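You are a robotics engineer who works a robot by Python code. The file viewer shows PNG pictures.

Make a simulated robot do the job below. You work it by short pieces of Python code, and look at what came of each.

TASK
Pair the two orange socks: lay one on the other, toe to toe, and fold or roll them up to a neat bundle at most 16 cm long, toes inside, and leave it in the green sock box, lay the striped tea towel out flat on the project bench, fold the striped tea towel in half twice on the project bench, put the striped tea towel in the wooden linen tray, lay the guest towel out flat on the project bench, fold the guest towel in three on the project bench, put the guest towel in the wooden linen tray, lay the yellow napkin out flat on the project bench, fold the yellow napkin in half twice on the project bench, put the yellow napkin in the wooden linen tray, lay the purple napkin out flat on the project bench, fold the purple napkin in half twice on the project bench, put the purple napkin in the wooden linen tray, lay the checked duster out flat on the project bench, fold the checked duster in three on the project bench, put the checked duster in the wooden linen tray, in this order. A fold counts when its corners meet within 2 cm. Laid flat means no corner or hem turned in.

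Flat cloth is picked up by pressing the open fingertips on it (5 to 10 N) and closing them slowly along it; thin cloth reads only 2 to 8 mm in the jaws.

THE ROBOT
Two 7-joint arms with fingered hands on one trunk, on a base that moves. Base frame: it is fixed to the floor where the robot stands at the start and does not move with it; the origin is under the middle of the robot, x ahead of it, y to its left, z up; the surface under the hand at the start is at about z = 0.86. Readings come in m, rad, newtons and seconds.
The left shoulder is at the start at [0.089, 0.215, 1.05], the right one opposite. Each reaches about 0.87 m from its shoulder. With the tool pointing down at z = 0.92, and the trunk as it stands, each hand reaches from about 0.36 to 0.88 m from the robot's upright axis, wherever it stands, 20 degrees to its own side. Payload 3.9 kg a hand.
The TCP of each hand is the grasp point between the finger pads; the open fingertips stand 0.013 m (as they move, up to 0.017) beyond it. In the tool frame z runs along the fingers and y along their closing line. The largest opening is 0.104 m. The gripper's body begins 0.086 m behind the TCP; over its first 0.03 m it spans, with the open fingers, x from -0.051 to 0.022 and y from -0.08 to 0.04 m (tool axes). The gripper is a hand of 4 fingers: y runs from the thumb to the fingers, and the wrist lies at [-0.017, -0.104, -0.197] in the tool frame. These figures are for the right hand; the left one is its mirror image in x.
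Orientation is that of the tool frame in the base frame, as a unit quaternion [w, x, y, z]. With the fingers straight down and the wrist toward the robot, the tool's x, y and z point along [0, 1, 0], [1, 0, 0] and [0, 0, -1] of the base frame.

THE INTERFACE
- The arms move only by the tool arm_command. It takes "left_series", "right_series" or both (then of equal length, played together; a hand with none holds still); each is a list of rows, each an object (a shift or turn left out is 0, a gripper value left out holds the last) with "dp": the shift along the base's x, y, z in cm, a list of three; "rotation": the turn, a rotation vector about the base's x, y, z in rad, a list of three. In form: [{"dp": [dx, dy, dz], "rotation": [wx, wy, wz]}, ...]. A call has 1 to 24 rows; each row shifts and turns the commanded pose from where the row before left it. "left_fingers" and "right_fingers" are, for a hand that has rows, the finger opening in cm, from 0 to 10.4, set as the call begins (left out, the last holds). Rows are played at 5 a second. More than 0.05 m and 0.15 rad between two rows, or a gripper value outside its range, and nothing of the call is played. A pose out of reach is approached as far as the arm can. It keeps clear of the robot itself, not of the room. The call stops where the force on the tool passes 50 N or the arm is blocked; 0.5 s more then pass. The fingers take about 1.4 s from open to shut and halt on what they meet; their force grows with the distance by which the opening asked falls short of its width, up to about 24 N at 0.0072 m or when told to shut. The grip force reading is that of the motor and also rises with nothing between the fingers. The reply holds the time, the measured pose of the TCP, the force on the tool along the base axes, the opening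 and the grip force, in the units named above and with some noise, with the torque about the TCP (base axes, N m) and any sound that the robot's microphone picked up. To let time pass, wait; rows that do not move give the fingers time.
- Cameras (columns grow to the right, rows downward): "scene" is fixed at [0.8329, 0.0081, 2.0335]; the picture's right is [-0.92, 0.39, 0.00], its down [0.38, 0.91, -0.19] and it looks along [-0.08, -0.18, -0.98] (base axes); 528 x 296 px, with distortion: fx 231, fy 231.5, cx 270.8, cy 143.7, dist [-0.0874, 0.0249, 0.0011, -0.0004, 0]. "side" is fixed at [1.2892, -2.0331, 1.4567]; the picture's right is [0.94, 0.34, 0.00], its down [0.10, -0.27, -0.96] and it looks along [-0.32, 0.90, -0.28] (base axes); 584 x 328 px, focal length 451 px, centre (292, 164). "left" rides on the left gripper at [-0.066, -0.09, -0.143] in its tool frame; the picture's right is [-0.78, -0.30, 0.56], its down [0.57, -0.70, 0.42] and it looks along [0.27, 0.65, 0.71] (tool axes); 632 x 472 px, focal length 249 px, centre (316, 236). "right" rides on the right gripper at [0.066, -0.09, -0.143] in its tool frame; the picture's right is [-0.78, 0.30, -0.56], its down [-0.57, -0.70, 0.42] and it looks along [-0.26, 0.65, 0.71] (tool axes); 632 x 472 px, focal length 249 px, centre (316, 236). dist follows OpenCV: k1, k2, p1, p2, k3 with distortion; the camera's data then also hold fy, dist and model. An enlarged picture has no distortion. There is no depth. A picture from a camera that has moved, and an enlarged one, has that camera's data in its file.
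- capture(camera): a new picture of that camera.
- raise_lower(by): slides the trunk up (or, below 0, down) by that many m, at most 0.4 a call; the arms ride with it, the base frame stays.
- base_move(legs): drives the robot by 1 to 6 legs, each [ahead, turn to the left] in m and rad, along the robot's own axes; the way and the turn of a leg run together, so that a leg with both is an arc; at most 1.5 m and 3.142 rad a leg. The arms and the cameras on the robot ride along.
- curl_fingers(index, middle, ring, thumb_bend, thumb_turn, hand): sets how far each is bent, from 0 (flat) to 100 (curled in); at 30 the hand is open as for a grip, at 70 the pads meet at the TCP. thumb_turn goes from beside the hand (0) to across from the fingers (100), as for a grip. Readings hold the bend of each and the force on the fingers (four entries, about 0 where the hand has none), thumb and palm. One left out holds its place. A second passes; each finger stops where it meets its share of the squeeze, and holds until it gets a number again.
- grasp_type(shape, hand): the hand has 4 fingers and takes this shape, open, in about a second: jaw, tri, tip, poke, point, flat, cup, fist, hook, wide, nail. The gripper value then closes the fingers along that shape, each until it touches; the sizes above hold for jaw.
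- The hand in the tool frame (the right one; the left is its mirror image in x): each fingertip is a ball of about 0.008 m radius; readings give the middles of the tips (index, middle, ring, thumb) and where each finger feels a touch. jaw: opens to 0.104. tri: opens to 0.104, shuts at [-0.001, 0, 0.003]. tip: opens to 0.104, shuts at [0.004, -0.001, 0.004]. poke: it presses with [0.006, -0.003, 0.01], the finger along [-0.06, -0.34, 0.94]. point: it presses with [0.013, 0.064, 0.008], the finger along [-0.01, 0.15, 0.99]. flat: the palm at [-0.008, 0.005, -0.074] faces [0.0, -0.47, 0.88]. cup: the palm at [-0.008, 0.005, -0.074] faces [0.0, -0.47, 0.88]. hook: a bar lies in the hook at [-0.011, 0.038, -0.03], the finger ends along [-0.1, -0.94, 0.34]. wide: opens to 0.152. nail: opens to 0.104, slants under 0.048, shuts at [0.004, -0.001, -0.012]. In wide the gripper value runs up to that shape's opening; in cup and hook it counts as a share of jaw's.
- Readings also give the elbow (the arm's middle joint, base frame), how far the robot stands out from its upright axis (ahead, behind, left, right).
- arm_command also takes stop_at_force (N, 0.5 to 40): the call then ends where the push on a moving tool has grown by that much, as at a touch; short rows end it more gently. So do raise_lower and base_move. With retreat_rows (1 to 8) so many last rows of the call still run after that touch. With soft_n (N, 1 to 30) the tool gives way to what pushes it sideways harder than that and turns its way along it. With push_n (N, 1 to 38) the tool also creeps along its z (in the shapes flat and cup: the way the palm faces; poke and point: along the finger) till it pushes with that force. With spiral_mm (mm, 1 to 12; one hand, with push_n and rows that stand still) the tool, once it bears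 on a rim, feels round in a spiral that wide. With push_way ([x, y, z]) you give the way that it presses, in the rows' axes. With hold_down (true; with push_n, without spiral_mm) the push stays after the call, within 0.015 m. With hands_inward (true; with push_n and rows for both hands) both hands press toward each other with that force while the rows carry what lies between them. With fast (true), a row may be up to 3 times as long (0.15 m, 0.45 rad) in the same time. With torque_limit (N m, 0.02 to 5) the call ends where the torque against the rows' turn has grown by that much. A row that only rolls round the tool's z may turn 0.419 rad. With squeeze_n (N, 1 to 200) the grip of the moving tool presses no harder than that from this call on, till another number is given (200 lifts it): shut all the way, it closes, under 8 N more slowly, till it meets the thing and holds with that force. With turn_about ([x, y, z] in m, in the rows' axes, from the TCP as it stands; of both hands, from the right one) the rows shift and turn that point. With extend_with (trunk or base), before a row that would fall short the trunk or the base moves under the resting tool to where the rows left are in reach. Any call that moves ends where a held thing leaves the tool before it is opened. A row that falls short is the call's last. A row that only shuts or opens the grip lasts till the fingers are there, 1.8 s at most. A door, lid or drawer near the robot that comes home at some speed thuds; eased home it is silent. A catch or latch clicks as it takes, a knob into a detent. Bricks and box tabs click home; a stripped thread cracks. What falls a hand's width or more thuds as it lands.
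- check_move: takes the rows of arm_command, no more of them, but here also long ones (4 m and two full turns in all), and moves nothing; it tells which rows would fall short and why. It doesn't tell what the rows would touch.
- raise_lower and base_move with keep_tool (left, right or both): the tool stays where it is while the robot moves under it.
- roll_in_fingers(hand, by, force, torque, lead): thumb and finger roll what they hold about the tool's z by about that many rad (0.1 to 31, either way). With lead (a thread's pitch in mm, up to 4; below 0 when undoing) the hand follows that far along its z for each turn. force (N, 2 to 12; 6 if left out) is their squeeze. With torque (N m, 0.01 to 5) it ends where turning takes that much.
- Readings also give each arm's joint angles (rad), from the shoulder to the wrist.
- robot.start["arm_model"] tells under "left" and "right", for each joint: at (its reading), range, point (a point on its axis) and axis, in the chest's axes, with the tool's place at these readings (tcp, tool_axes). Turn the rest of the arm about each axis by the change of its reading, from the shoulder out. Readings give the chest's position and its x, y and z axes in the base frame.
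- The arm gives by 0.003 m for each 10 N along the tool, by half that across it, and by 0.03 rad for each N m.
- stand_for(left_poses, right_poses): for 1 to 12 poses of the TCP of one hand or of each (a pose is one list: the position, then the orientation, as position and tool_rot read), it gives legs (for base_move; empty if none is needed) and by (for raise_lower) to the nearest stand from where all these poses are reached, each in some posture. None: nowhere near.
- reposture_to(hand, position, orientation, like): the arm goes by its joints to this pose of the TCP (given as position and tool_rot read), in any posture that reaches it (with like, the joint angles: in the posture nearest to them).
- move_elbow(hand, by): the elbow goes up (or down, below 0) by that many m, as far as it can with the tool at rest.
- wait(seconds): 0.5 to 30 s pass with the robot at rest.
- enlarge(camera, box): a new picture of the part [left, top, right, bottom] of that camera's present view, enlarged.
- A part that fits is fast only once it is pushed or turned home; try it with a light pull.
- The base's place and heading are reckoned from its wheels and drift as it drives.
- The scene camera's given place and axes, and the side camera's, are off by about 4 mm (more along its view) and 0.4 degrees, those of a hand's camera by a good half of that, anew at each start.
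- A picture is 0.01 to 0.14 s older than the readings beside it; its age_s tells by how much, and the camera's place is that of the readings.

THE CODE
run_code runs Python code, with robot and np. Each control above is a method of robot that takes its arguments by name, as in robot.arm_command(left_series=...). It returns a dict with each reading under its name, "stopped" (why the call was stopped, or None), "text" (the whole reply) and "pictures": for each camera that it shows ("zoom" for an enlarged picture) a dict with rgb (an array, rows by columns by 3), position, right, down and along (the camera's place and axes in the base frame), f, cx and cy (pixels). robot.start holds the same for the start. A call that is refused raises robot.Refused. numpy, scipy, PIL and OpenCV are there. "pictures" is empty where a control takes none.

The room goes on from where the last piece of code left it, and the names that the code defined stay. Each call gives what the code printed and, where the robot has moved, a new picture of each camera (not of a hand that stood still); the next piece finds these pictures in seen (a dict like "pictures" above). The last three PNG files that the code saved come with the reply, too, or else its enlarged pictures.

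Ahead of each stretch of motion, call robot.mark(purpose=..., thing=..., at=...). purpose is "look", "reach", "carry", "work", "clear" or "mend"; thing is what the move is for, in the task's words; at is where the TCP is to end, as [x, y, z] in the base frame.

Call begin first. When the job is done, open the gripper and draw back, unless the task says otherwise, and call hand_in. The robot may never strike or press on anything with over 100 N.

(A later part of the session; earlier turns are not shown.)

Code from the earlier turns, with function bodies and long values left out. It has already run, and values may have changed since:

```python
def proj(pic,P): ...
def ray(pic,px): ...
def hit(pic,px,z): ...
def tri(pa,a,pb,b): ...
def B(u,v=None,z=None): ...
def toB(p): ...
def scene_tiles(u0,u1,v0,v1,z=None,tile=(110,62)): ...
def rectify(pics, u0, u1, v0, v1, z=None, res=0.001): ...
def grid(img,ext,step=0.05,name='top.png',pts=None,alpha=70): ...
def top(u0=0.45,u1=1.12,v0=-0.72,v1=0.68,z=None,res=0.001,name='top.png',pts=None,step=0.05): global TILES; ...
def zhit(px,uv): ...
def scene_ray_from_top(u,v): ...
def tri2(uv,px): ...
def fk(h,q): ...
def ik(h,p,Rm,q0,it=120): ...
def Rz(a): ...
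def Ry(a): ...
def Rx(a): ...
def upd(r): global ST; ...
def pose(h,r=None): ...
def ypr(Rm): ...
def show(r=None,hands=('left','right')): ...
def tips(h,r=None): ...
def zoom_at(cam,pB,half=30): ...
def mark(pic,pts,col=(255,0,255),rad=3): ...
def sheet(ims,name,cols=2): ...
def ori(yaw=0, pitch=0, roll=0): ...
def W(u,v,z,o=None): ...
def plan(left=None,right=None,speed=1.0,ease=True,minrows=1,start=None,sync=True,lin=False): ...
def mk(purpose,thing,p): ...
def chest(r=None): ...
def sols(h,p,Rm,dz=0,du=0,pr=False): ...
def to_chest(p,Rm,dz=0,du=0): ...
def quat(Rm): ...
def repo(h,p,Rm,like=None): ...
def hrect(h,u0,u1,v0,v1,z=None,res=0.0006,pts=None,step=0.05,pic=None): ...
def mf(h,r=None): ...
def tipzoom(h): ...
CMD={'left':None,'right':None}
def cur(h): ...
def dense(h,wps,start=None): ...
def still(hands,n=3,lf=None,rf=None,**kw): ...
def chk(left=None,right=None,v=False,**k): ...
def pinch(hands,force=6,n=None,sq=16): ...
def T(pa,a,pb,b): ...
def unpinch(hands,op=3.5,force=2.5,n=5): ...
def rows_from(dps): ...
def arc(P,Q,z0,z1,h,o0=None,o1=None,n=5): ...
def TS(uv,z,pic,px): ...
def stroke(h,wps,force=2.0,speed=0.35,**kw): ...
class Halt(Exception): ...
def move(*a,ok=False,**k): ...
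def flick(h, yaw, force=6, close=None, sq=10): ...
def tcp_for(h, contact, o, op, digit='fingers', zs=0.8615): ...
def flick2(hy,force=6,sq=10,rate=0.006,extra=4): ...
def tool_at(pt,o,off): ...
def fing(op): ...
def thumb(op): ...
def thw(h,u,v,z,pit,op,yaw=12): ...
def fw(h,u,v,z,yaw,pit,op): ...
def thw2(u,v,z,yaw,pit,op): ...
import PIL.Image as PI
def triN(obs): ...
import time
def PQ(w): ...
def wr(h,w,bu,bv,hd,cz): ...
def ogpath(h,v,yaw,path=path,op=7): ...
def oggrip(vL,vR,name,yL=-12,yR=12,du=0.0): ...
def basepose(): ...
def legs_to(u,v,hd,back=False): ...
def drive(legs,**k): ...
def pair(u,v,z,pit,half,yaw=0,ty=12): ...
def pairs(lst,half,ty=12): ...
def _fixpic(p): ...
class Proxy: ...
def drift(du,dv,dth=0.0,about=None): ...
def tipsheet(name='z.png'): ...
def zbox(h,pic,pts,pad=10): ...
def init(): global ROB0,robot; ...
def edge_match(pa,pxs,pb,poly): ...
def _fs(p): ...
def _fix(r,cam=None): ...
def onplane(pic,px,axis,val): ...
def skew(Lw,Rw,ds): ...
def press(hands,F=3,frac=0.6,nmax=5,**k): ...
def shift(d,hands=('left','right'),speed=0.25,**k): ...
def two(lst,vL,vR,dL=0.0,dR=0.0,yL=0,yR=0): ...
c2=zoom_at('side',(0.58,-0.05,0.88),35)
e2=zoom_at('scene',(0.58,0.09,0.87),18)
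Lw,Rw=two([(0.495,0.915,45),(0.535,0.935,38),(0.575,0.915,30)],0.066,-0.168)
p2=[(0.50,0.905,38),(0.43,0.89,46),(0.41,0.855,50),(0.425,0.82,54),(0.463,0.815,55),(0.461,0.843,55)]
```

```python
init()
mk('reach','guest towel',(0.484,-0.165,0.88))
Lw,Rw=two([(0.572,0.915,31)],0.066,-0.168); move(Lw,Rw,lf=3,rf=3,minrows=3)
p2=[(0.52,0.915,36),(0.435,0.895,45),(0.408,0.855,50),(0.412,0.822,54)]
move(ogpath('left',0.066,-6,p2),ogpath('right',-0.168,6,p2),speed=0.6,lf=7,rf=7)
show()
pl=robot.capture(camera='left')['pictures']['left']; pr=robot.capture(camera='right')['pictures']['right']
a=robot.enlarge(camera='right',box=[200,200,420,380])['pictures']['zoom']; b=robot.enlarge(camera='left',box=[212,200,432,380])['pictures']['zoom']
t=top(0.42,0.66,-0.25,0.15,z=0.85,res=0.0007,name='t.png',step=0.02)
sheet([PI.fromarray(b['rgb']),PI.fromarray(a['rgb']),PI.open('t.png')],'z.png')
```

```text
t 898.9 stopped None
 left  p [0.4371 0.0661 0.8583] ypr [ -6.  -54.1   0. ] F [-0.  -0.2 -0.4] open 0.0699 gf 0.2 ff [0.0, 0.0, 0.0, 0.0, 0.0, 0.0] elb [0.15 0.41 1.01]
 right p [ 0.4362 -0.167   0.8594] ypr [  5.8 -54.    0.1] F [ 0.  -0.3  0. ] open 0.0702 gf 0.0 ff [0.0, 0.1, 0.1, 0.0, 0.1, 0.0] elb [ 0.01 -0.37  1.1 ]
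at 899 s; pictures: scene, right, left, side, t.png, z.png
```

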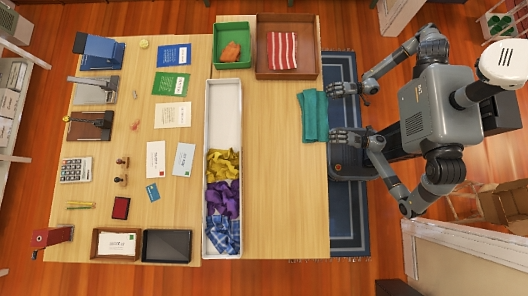

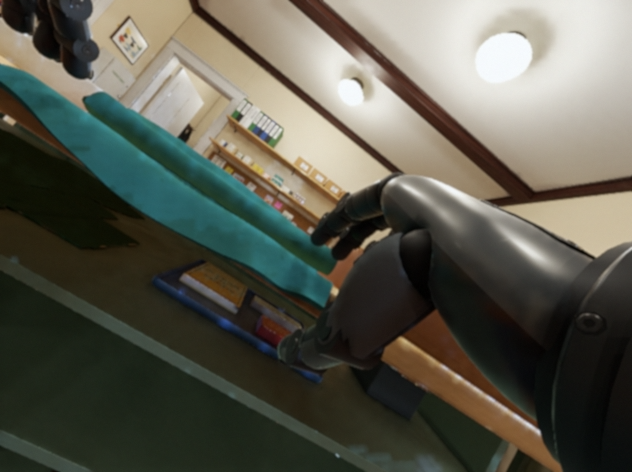

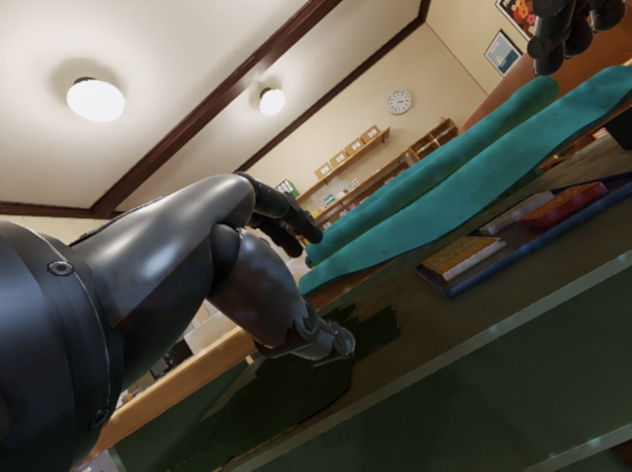

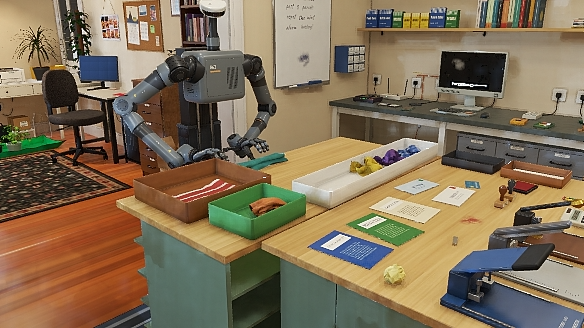

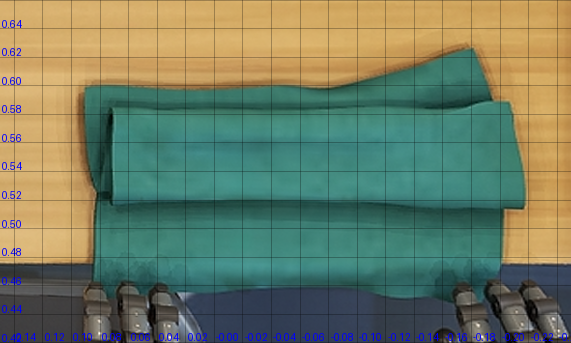

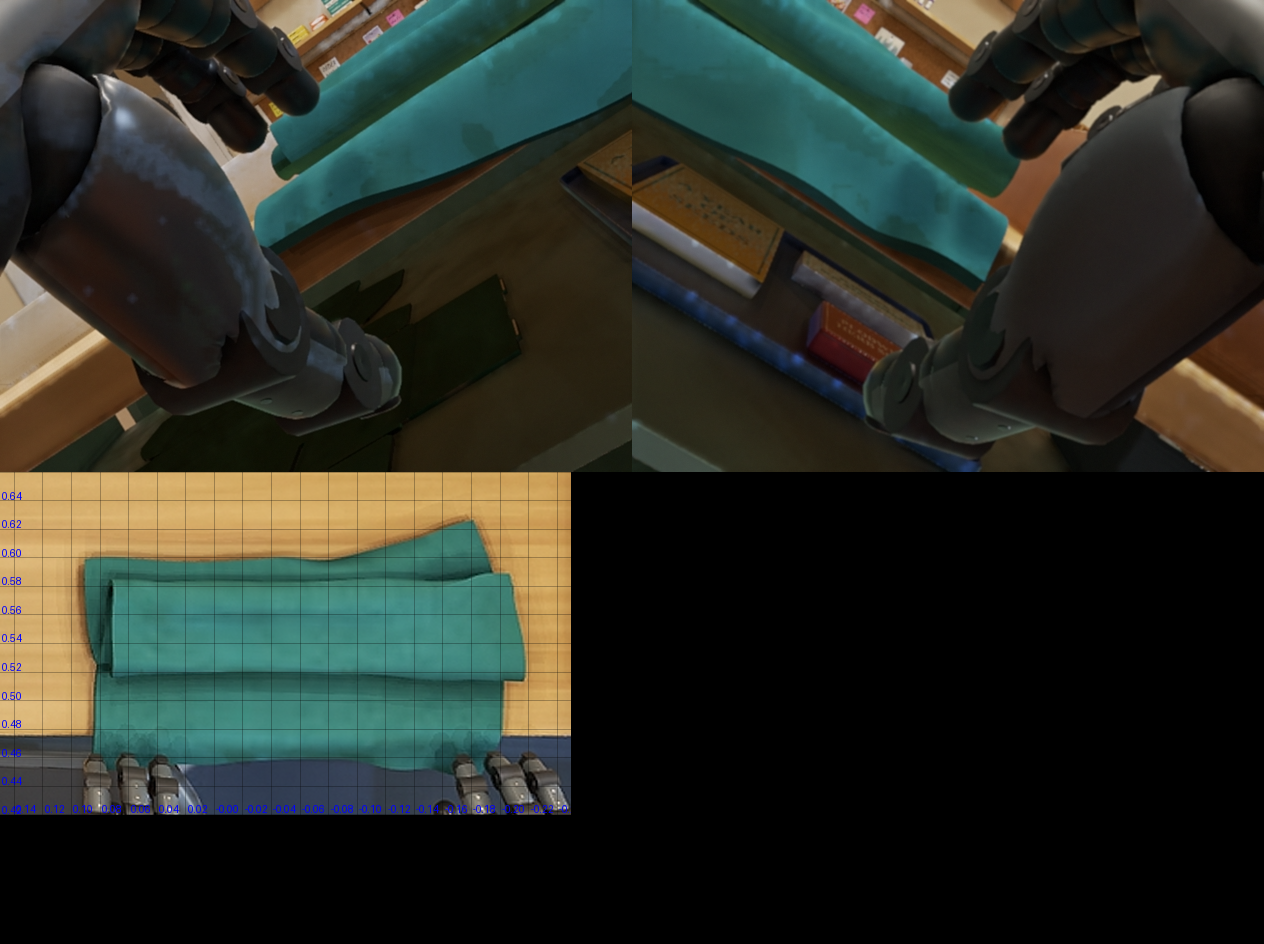

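```python
init()
def ogclose(vL,vR,yL,yR,pre=((0.44,0.813,55),(0.464,0.816,55),(0.463,0.843,55))):
    g=lambda v,y,lst,op: None if v is None else [thw2(u,v,z,y,p,op) for u,z,p in lst]
    k=lambda op: dict(lf=op if vL is not None else None, rf=op if vR is not None else None)
    if pre: move(g(vL,yL,pre,7),g(vR,yR,pre,7),speed=0.4)
    s=[(0.463,0.861,55)]; move(g(vL,yL,s,3.5),g(vR,yR,s,3.5),minrows=3,**k(3.5))
    s=[(0.469,0.876,55)]; move(g(vL,yL,s,0),g(vR,yR,s,0),minrows=2,hold=4,squeeze_n=18,**k(0))
ogclose(0.062,-0.168,-6,6)
show()
a=robot.enlarge(camera='right',box=[200,200,420,380])['pictures']['zoom']; b=robot.enlarge(camera='left',box=[212,200,432,380])['pictures']['zoom']
t=top(0.42,0.66,-0.25,0.15,z=0.87,res=0.0007,name='t.png',step=0.02)
sheet([PI.fromarray(b['rgb']),PI.fromarray(a['rgb']),PI.open('t.png')],'z.png')
```

```text
t 903.5 stopped None
 left  p [0.4722 0.0619 0.8841] ypr [ -5.4 -54.7  -0.5] F [-0.3 -0.  -0.2] open 0.0003 gf 3.6 ff [0.0, 0.0, 0.1, 0.0, 0.0, 0.0] elb [0.16 0.41 1.01]
 right p [ 0.4734 -0.1679  0.8844] ypr [  5.9 -55.1   0.1] F [ 0.1 -0.7 -0.5] open 0.0 gf 18.0 ff [0.0, 0.0, 0.0, 0.0, 0.0, 0.1] elb [ 0.03 -0.37  1.1 ]
at 904 s; pictures: scene, right, left, side, t.png, z.png
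```

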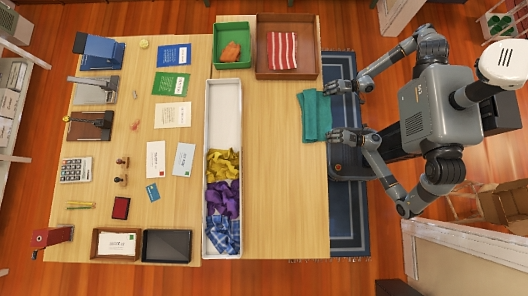

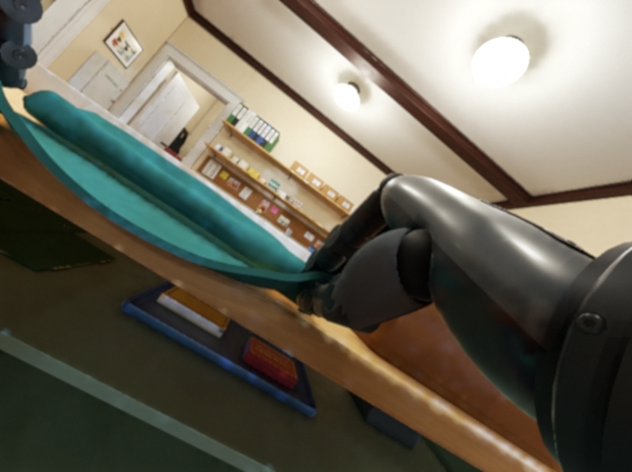

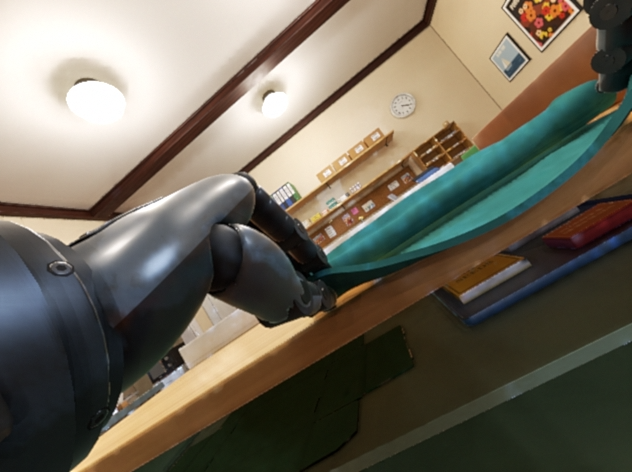

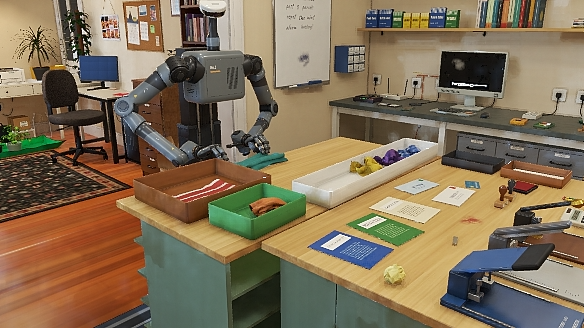

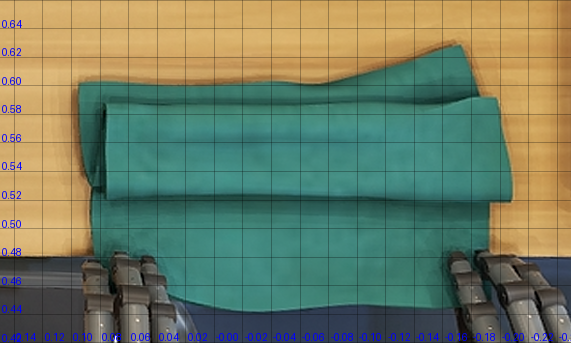

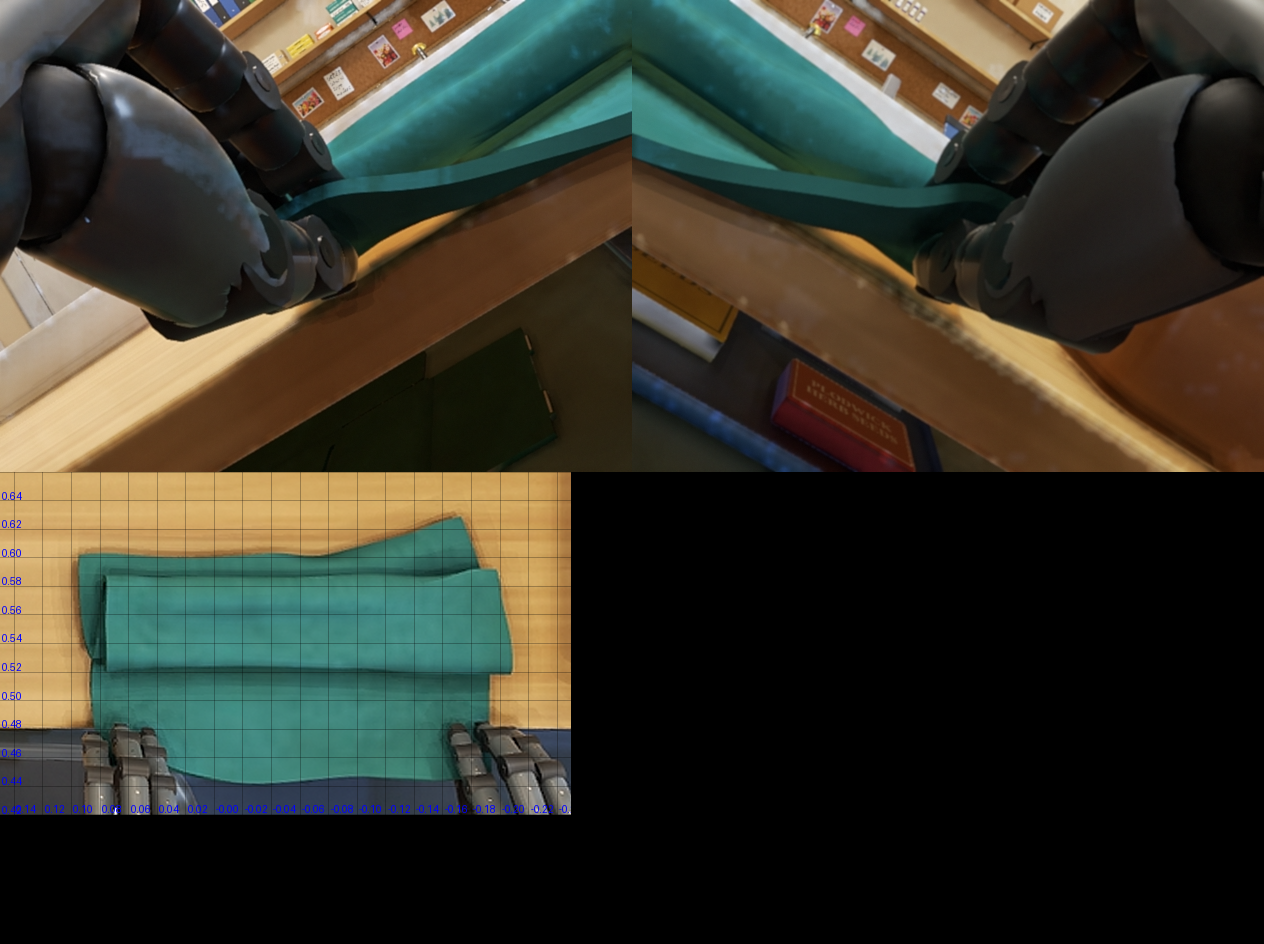

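```python
init()
CMD['left']=CMD['right']=None
still(['left','right'],1,lf=0,rf=0,squeeze_n=18)
Vc=-0.05; H3=0.1155
Lw,Rw=pairs([(0.495,-0.053,0.93,50),(0.56,-0.052,1.01,40),(0.66,Vc,1.13,30),(0.76,Vc,1.25,25),(0.815,Vc,1.295,22)],H3,ty=6)
chk(Lw,Rw)
mk('mend','guest towel',(0.815,Vc-H3,1.295))
move(Lw,Rw,speed=0.5,hold=2)
show(); time.sleep(2.5)
c2=zoom_at('side',(0.80,Vc,1.05),95)
t=top(0.68,0.95,-0.25,0.2,z=0.88,res=0.0008,name='t.png')
c3=zoom_at('side',(0.81,Vc,0.92),40)
sheet([PI.fromarray(c2['rgb']),PI.open('t.png'),PI.fromarray(c3['rgb'])],'z.png')
```

```text
t 912.3 stopped None
 left  p [0.8144 0.0651 1.2936] ypr [ -6.2 -22.4   0.1] F [-0.6 -0.2 -0.1] open 0.0003 gf 17.8 ff [0.1, 0.0, 0.0, 0.0, 0.0, 0.1] elb [0.47 0.25 1.18]
 right p [ 0.8138 -0.1668  1.2963] ypr [  6.2 -22.1   0.1] F [-0.2  0.  -0.9] open 0.0 gf 18.1 ff [0.0, 0.1, 0.0, 0.0, 0.0, 0.0] elb [ 0.39 -0.37  1.26]
at 916 s; pictures: scene, right, left, side, t.png, z.png
```

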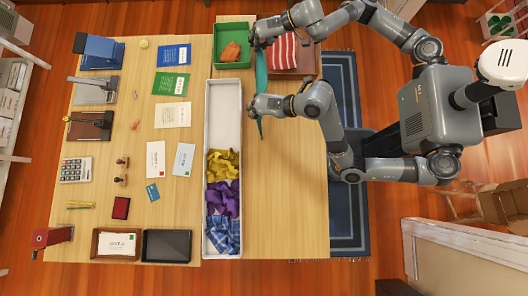

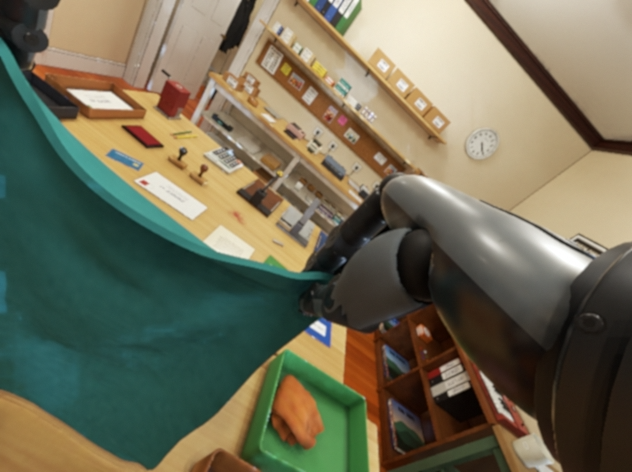

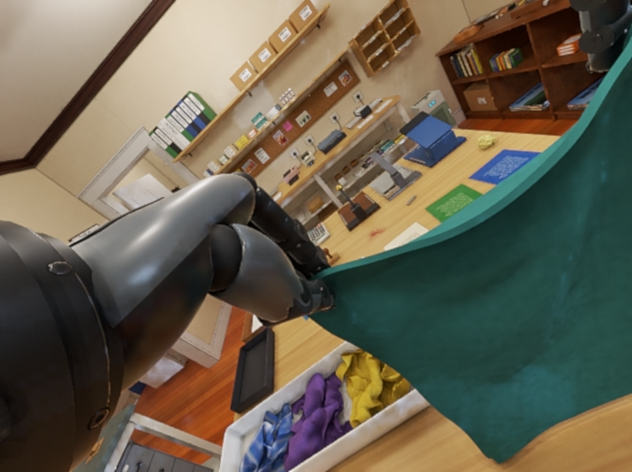

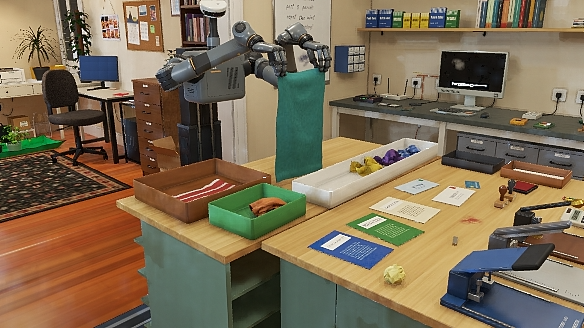

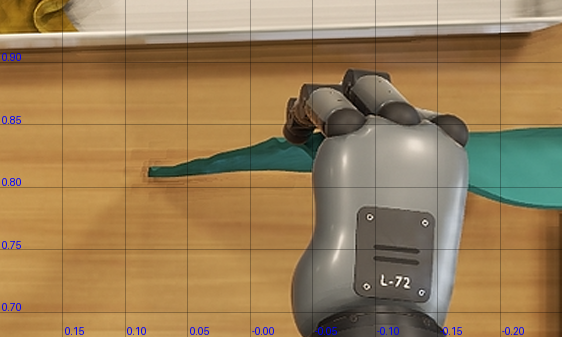

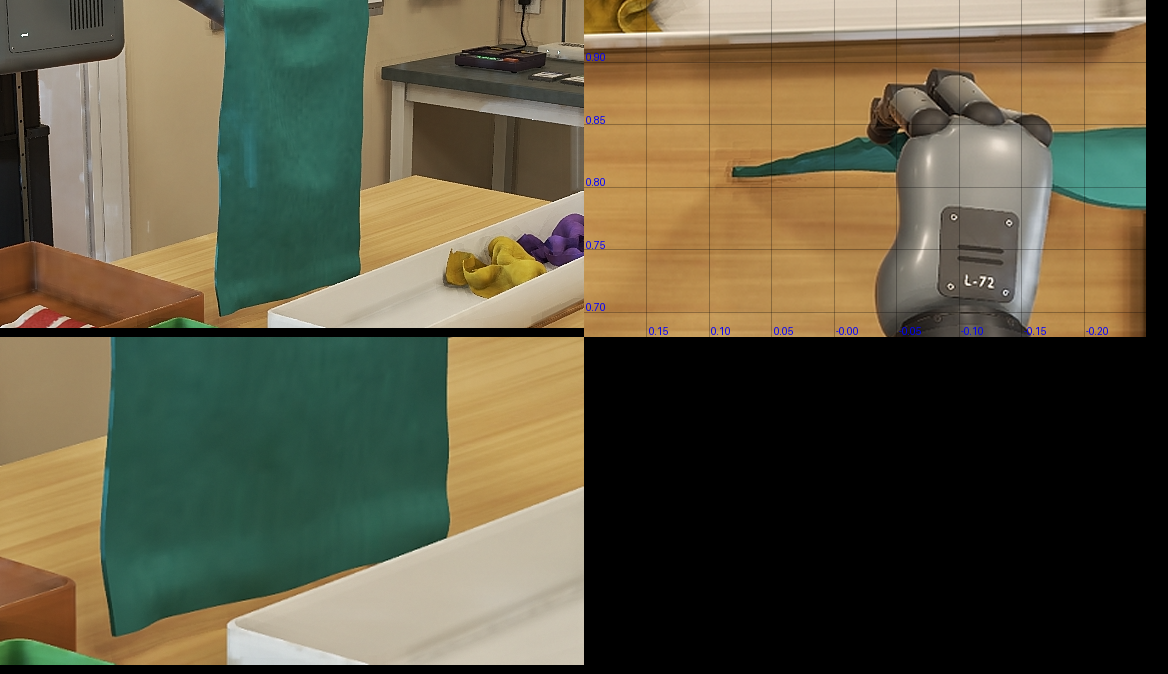

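```python
init()
zb=onplane(c3,(115,298),1,-0.188); print(zb,onplane(c3,(280,256),0,0.815))
z0=1.295-(zb[2]-0.861); print('contact z',z0)
H3=0.1175
mk('work','guest towel',(0.68,Vc-H3,0.888))
Lw,Rw=pairs([(0.80,Vc,z0-0.005,22),(0.77,Vc,z0-0.023,22),(0.72,Vc,z0-0.068,22),(0.69,Vc,z0-0.10,22)],H3,ty=6)
chk(Lw,Rw); move(Lw,Rw,speed=0.4)
show()
t=top(0.60,0.90,-0.25,0.2,z=0.864,res=0.0006,name='t.png',step=0.02)
```

```text
[ 0.801 -0.188  0.878] [ 0.815 -0.07   0.876]
contact z 1.278
t 918.2 stopped None
 left  p [0.6882 0.0681 1.1791] ypr [ -6.3 -22.2  -0.1] F [0.2 1.  0.3] open 0.0003 gf 18.7 ff [0.1, 0.0, 0.0, 0.0, 0.1, 0.0] elb [0.39 0.3  1.06]
 right p [ 0.6886 -0.1664  1.1765] ypr [  6.2 -22.   -0. ] F [-0.8  0.1  0.2] open 0.0 gf 17.8 ff [0.0, 0.0, 0.0, 0.0, 0.0, 0.0] elb [ 0.28 -0.44  1.22]
at 919 s; pictures: scene, right, left, side, t.png
```

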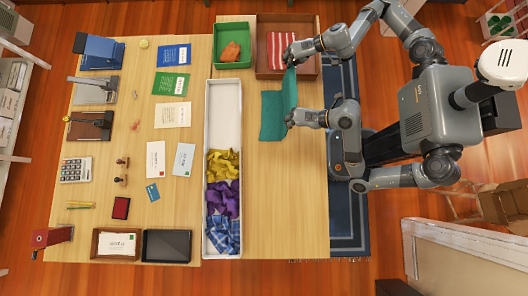

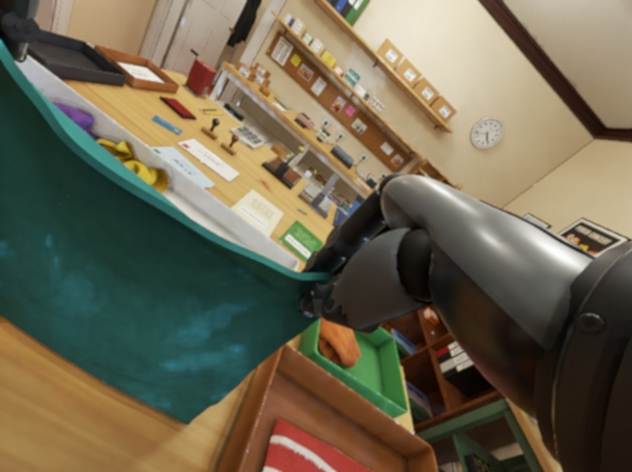

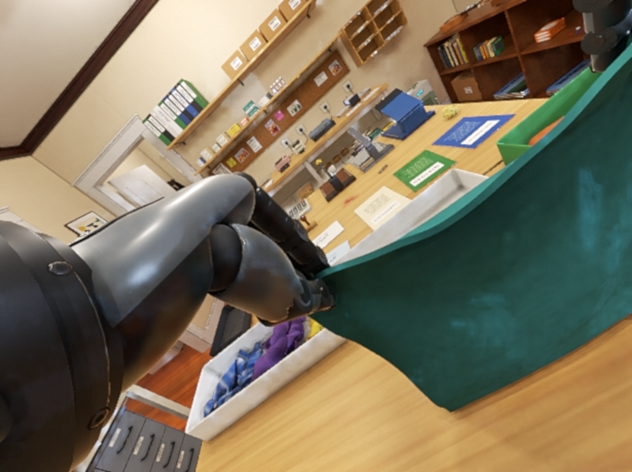

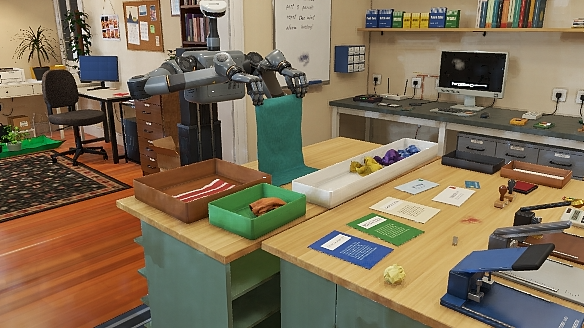

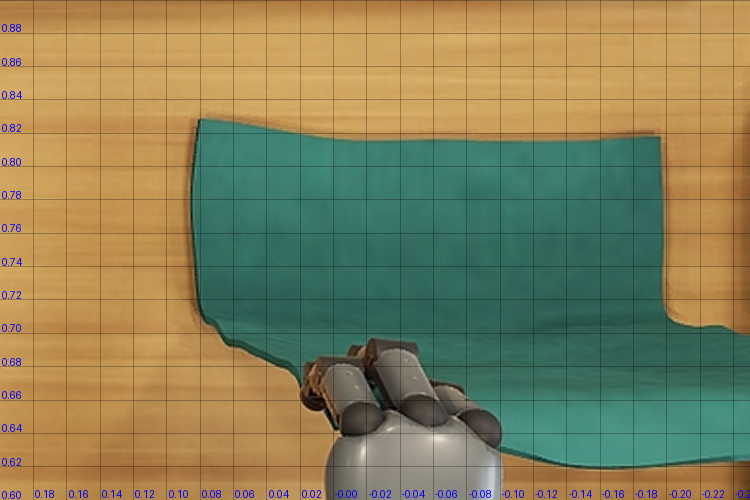

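```python
init()
Vc=-0.053
Lw,Rw=pairs([(0.673,Vc,0.862+0.29,21),(0.673,Vc,0.862+0.263,19),(0.72,Vc,0.862+0.216,14),(0.785,Vc,0.862+0.151,10)],H3,ty=6)
Lw,Rw=skew(Lw,Rw,[(0.001,0,0),(0.002,0,0),(0.003,0,0),(0.003,0,0)])
chk(Lw,Rw); move(Lw,Rw,speed=0.35)
show()
t=top(0.60,0.90,-0.25,0.2,z=0.868,res=0.0007,name='t.png',step=0.02)
a=hrect('left',0.6,0.9,-0.25,0.2,z=0.868,res=0.0007,step=0.02); b=hrect('right',0.6,0.9,-0.25,0.2,z=0.868,res=0.0007,step=0.02)
c3=zoom_at('side',(0.75,Vc,0.92),45)
sheet([PI.open('t.png'),PI.fromarray(c3['rgb']),a,b],'z.png')
```

```text
t 922.8 stopped None
 left  p [0.79   0.0647 1.0123] ypr [ -5.8 -10.1  -0. ] F [ 0.2 -0.2 -0.3] open 0.0003 gf 18.0 ff [0.0, 0.0, 0.0, 0.0, 0.0, 0.1] elb [0.39 0.29 1.06]
 right p [ 0.7835 -0.1718  1.0126] ypr [ 6.  -9.9 -0.2] F [0.1 0.7 0.5] open 0.0 gf 17.8 ff [0.0, 0.0, 0.0, 0.1, 0.0, 0.1] elb [ 0.35 -0.37  1.16]
at 923 s; pictures: scene, right, left, side, t.png, z.png
```

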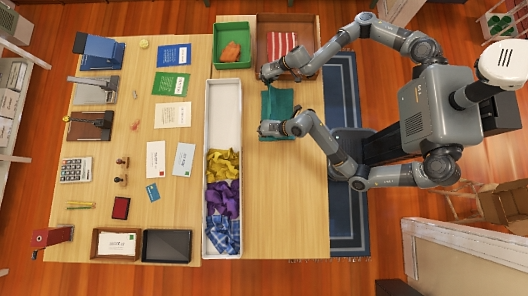

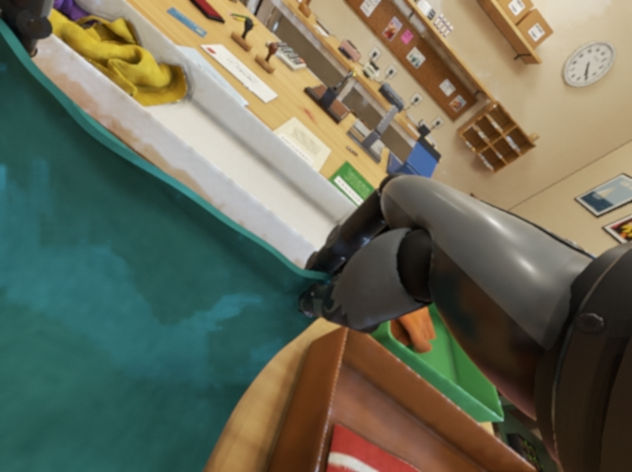

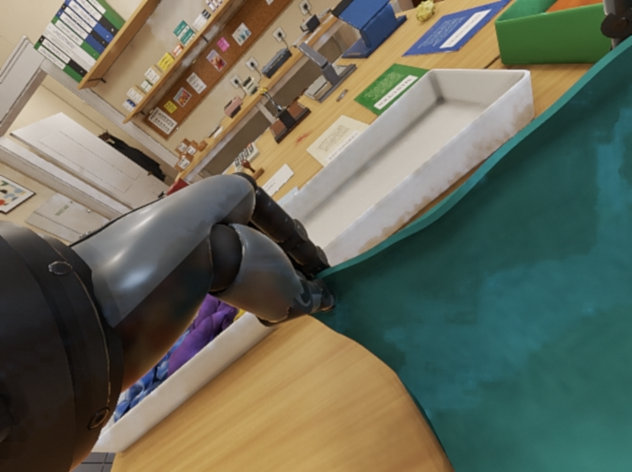

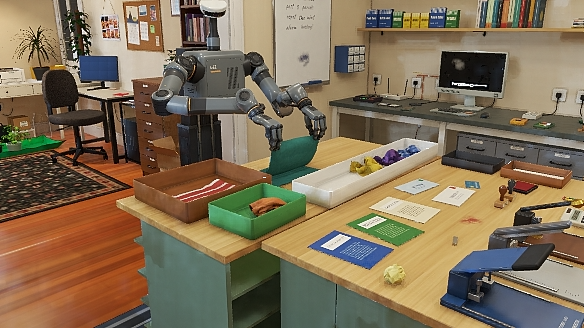

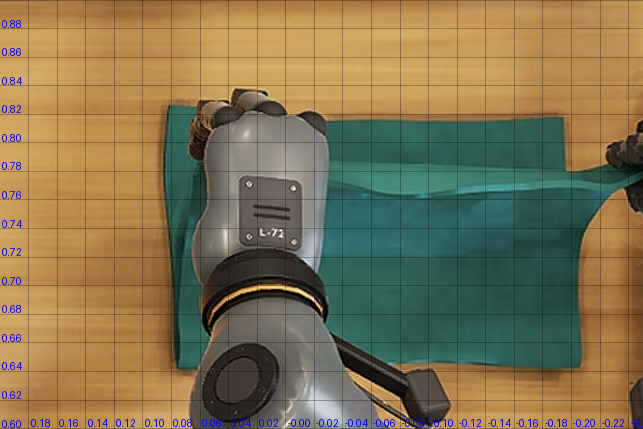

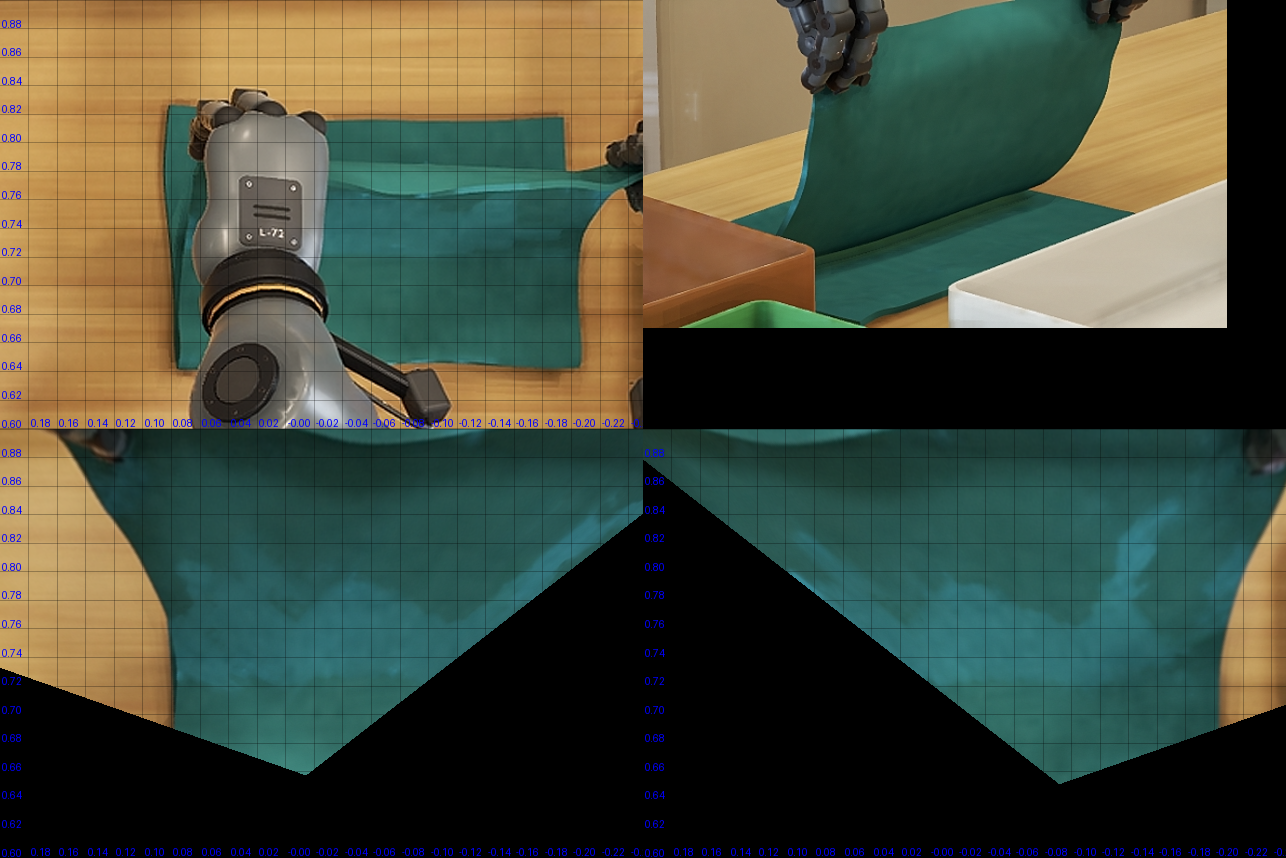

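```python
init()
Vc=-0.052
Lw,Rw=pairs([(0.765,Vc,0.862+0.205,12),(0.745,Vc,0.862+0.255,15)],H3,ty=6)
Lw,Rw=skew(Lw,Rw,[(0.003,0,0.001),(0.003,0,0.003)])
mk('mend','guest towel',(0.745,Vc-H3,1.117))
move(Lw,Rw,speed=0.35)
show()
t=top(0.60,0.90,-0.25,0.2,z=0.868,res=0.0007,name='t.png',step=0.02)
c3=zoom_at('side',(0.73,Vc,0.95),55)
sheet([PI.open('t.png'),PI.fromarray(c3['rgb'])],'z.png')
```

```text
t 925.5 stopped None
 left  p [0.7477 0.0645 1.12  ] ypr [ -6.2 -14.5   0.1] F [-0.1 -0.2 -0.2] open 0.0003 gf 18.1 ff [0.0, 0.0, 0.1, 0.0, 0.0, 0.0] elb [0.4  0.29 1.07]
 right p [ 0.7421 -0.1686  1.1138] ypr [  5.6 -14.7  -0. ] F [-0.4 -0.2  0.3] open 0.0 gf 18.4 ff [0.0, 0.0, 0.0, 0.1, 0.0, 0.1] elb [ 0.32 -0.41  1.19]
at 927 s; pictures: scene, right, left, side, t.png, z.png
```

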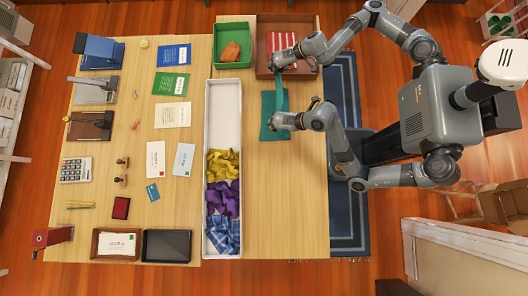

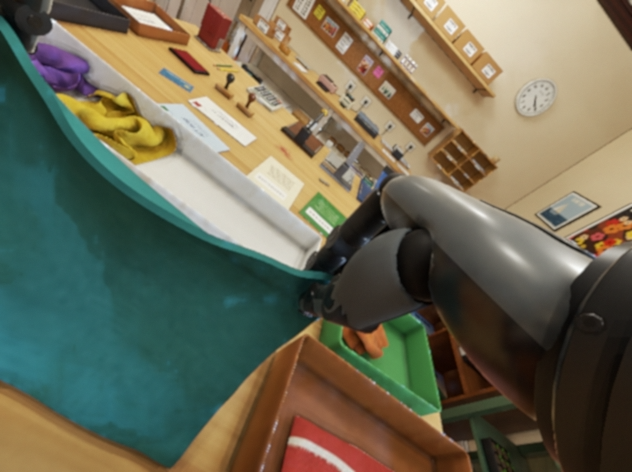

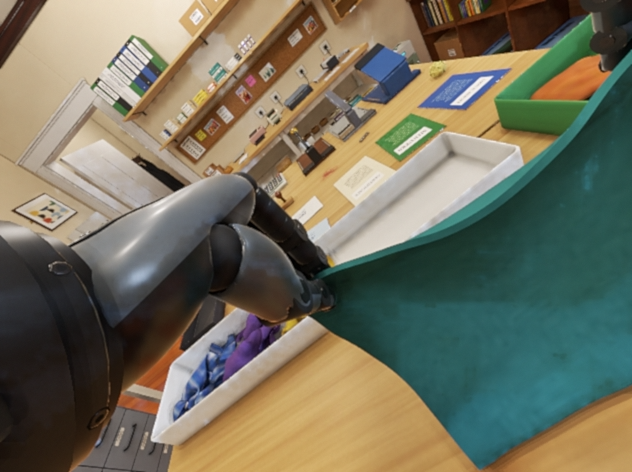

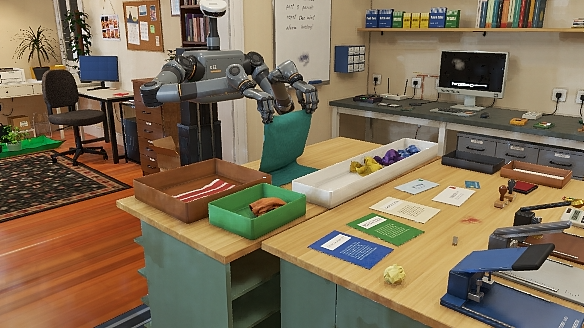

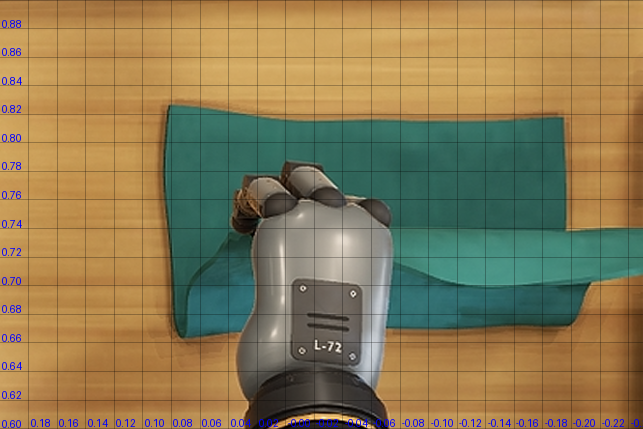

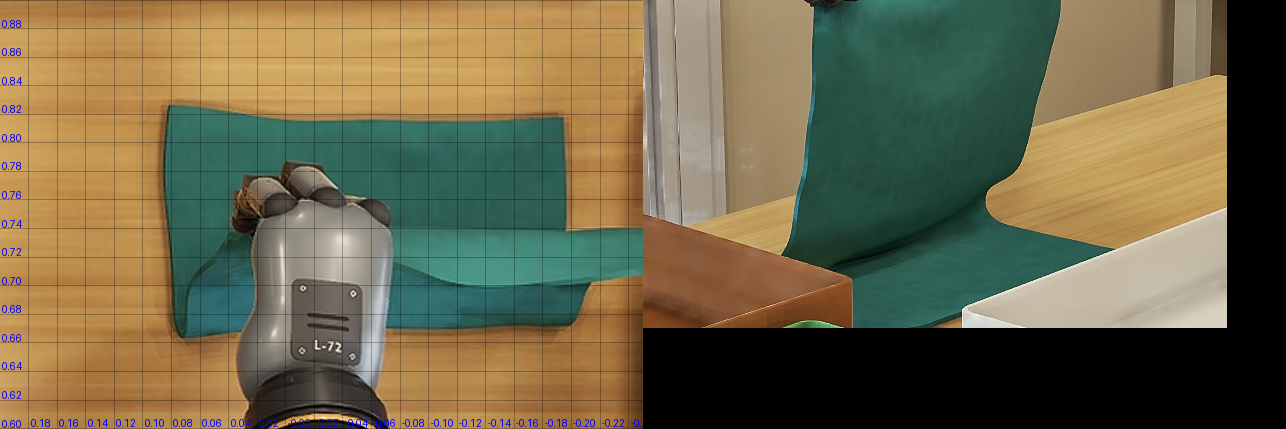

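```python
init()
Vc=-0.057
Lw,Rw=pairs([(0.762,Vc,0.862+0.262,14),(0.795,Vc,0.862+0.225,11),(0.825,Vc,0.862+0.185,8)],H3,ty=6)
Lw,Rw=skew(Lw,Rw,[(0.005,0,0.006),(0.006,0,0.004),(0.005,0,0.002)])
mk('work','guest towel',(0.69,Vc-H3,0.89))
move(Lw,Rw,speed=0.3)
show()
t=top(0.60,0.90,-0.25,0.2,z=0.868,res=0.0007,name='t.png',step=0.02)
c3=zoom_at('side',(0.76,Vc,0.93),50)
sheet([PI.open('t.png'),PI.fromarray(c3['rgb'])],'z.png')
```

```text
t 929.2 stopped None
 left  p [0.8293 0.0606 1.0484] ypr [-6.3 -8.   0.1] F [ 0.5  0.1 -0.1] open 0.0003 gf 18.4 ff [0.0, 0.1, 0.0, 0.0, 0.1, 0.0] elb [0.43 0.27 1.11]
 right p [ 0.8206 -0.1722  1.0448] ypr [ 6.1 -8.1  0.1] F [-0.7 -0.1 -0.1] open 0.0 gf 18.3 ff [0.0, 0.0, 0.0, 0.1, 0.1, 0.0] elb [ 0.38 -0.36  1.18]
at 930 s; pictures: scene, right, left, side, t.png, z.png
```

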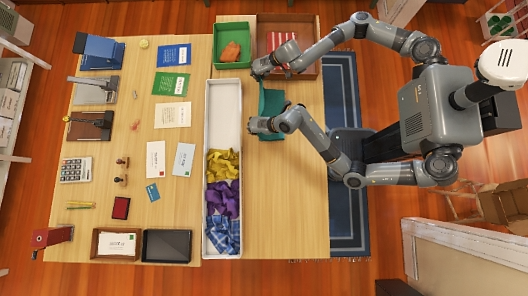

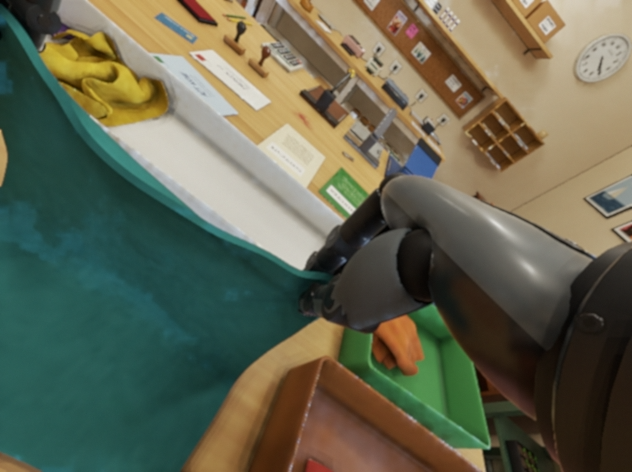

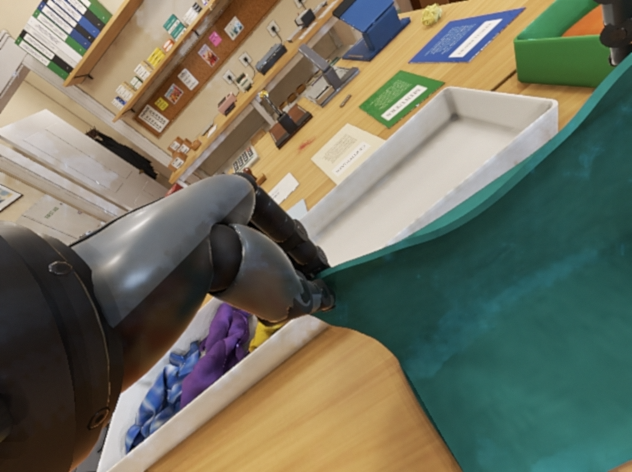

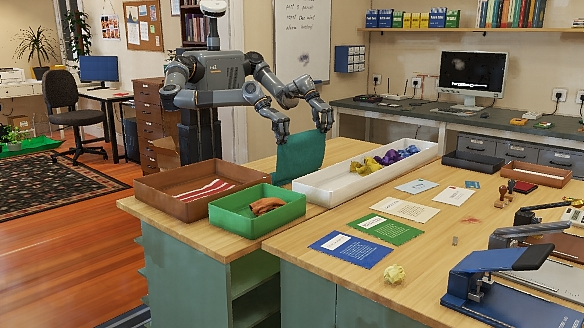

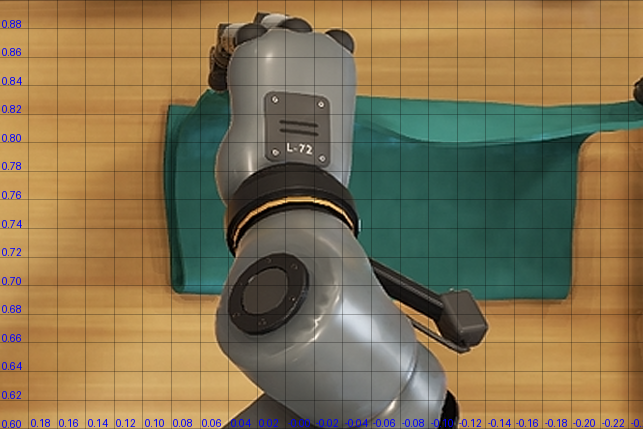

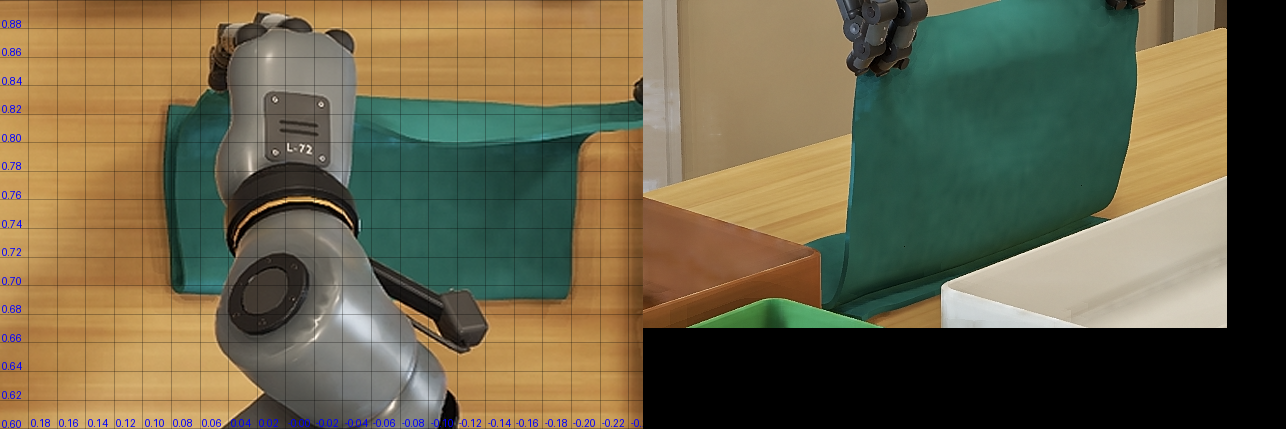

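```python
init()
Vc=-0.056
Lw,Rw=pairs([(0.785,Vc,0.862+0.225,11),(0.748,Vc,0.862+0.254,14)],H3,ty=6)
Lw,Rw=skew(Lw,Rw,[(0.005,0,0.003),(0.005,0,0.004)])
mk('mend','guest towel',(0.745,Vc-H3,1.115))
move(Lw,Rw,speed=0.3)
t=top(0.62,0.86,-0.23,0.12,z=0.872,res=0.0006,name='t.png',step=0.02)
```

```text
at 932 s; pictures: scene, right, left, side, t.png
```

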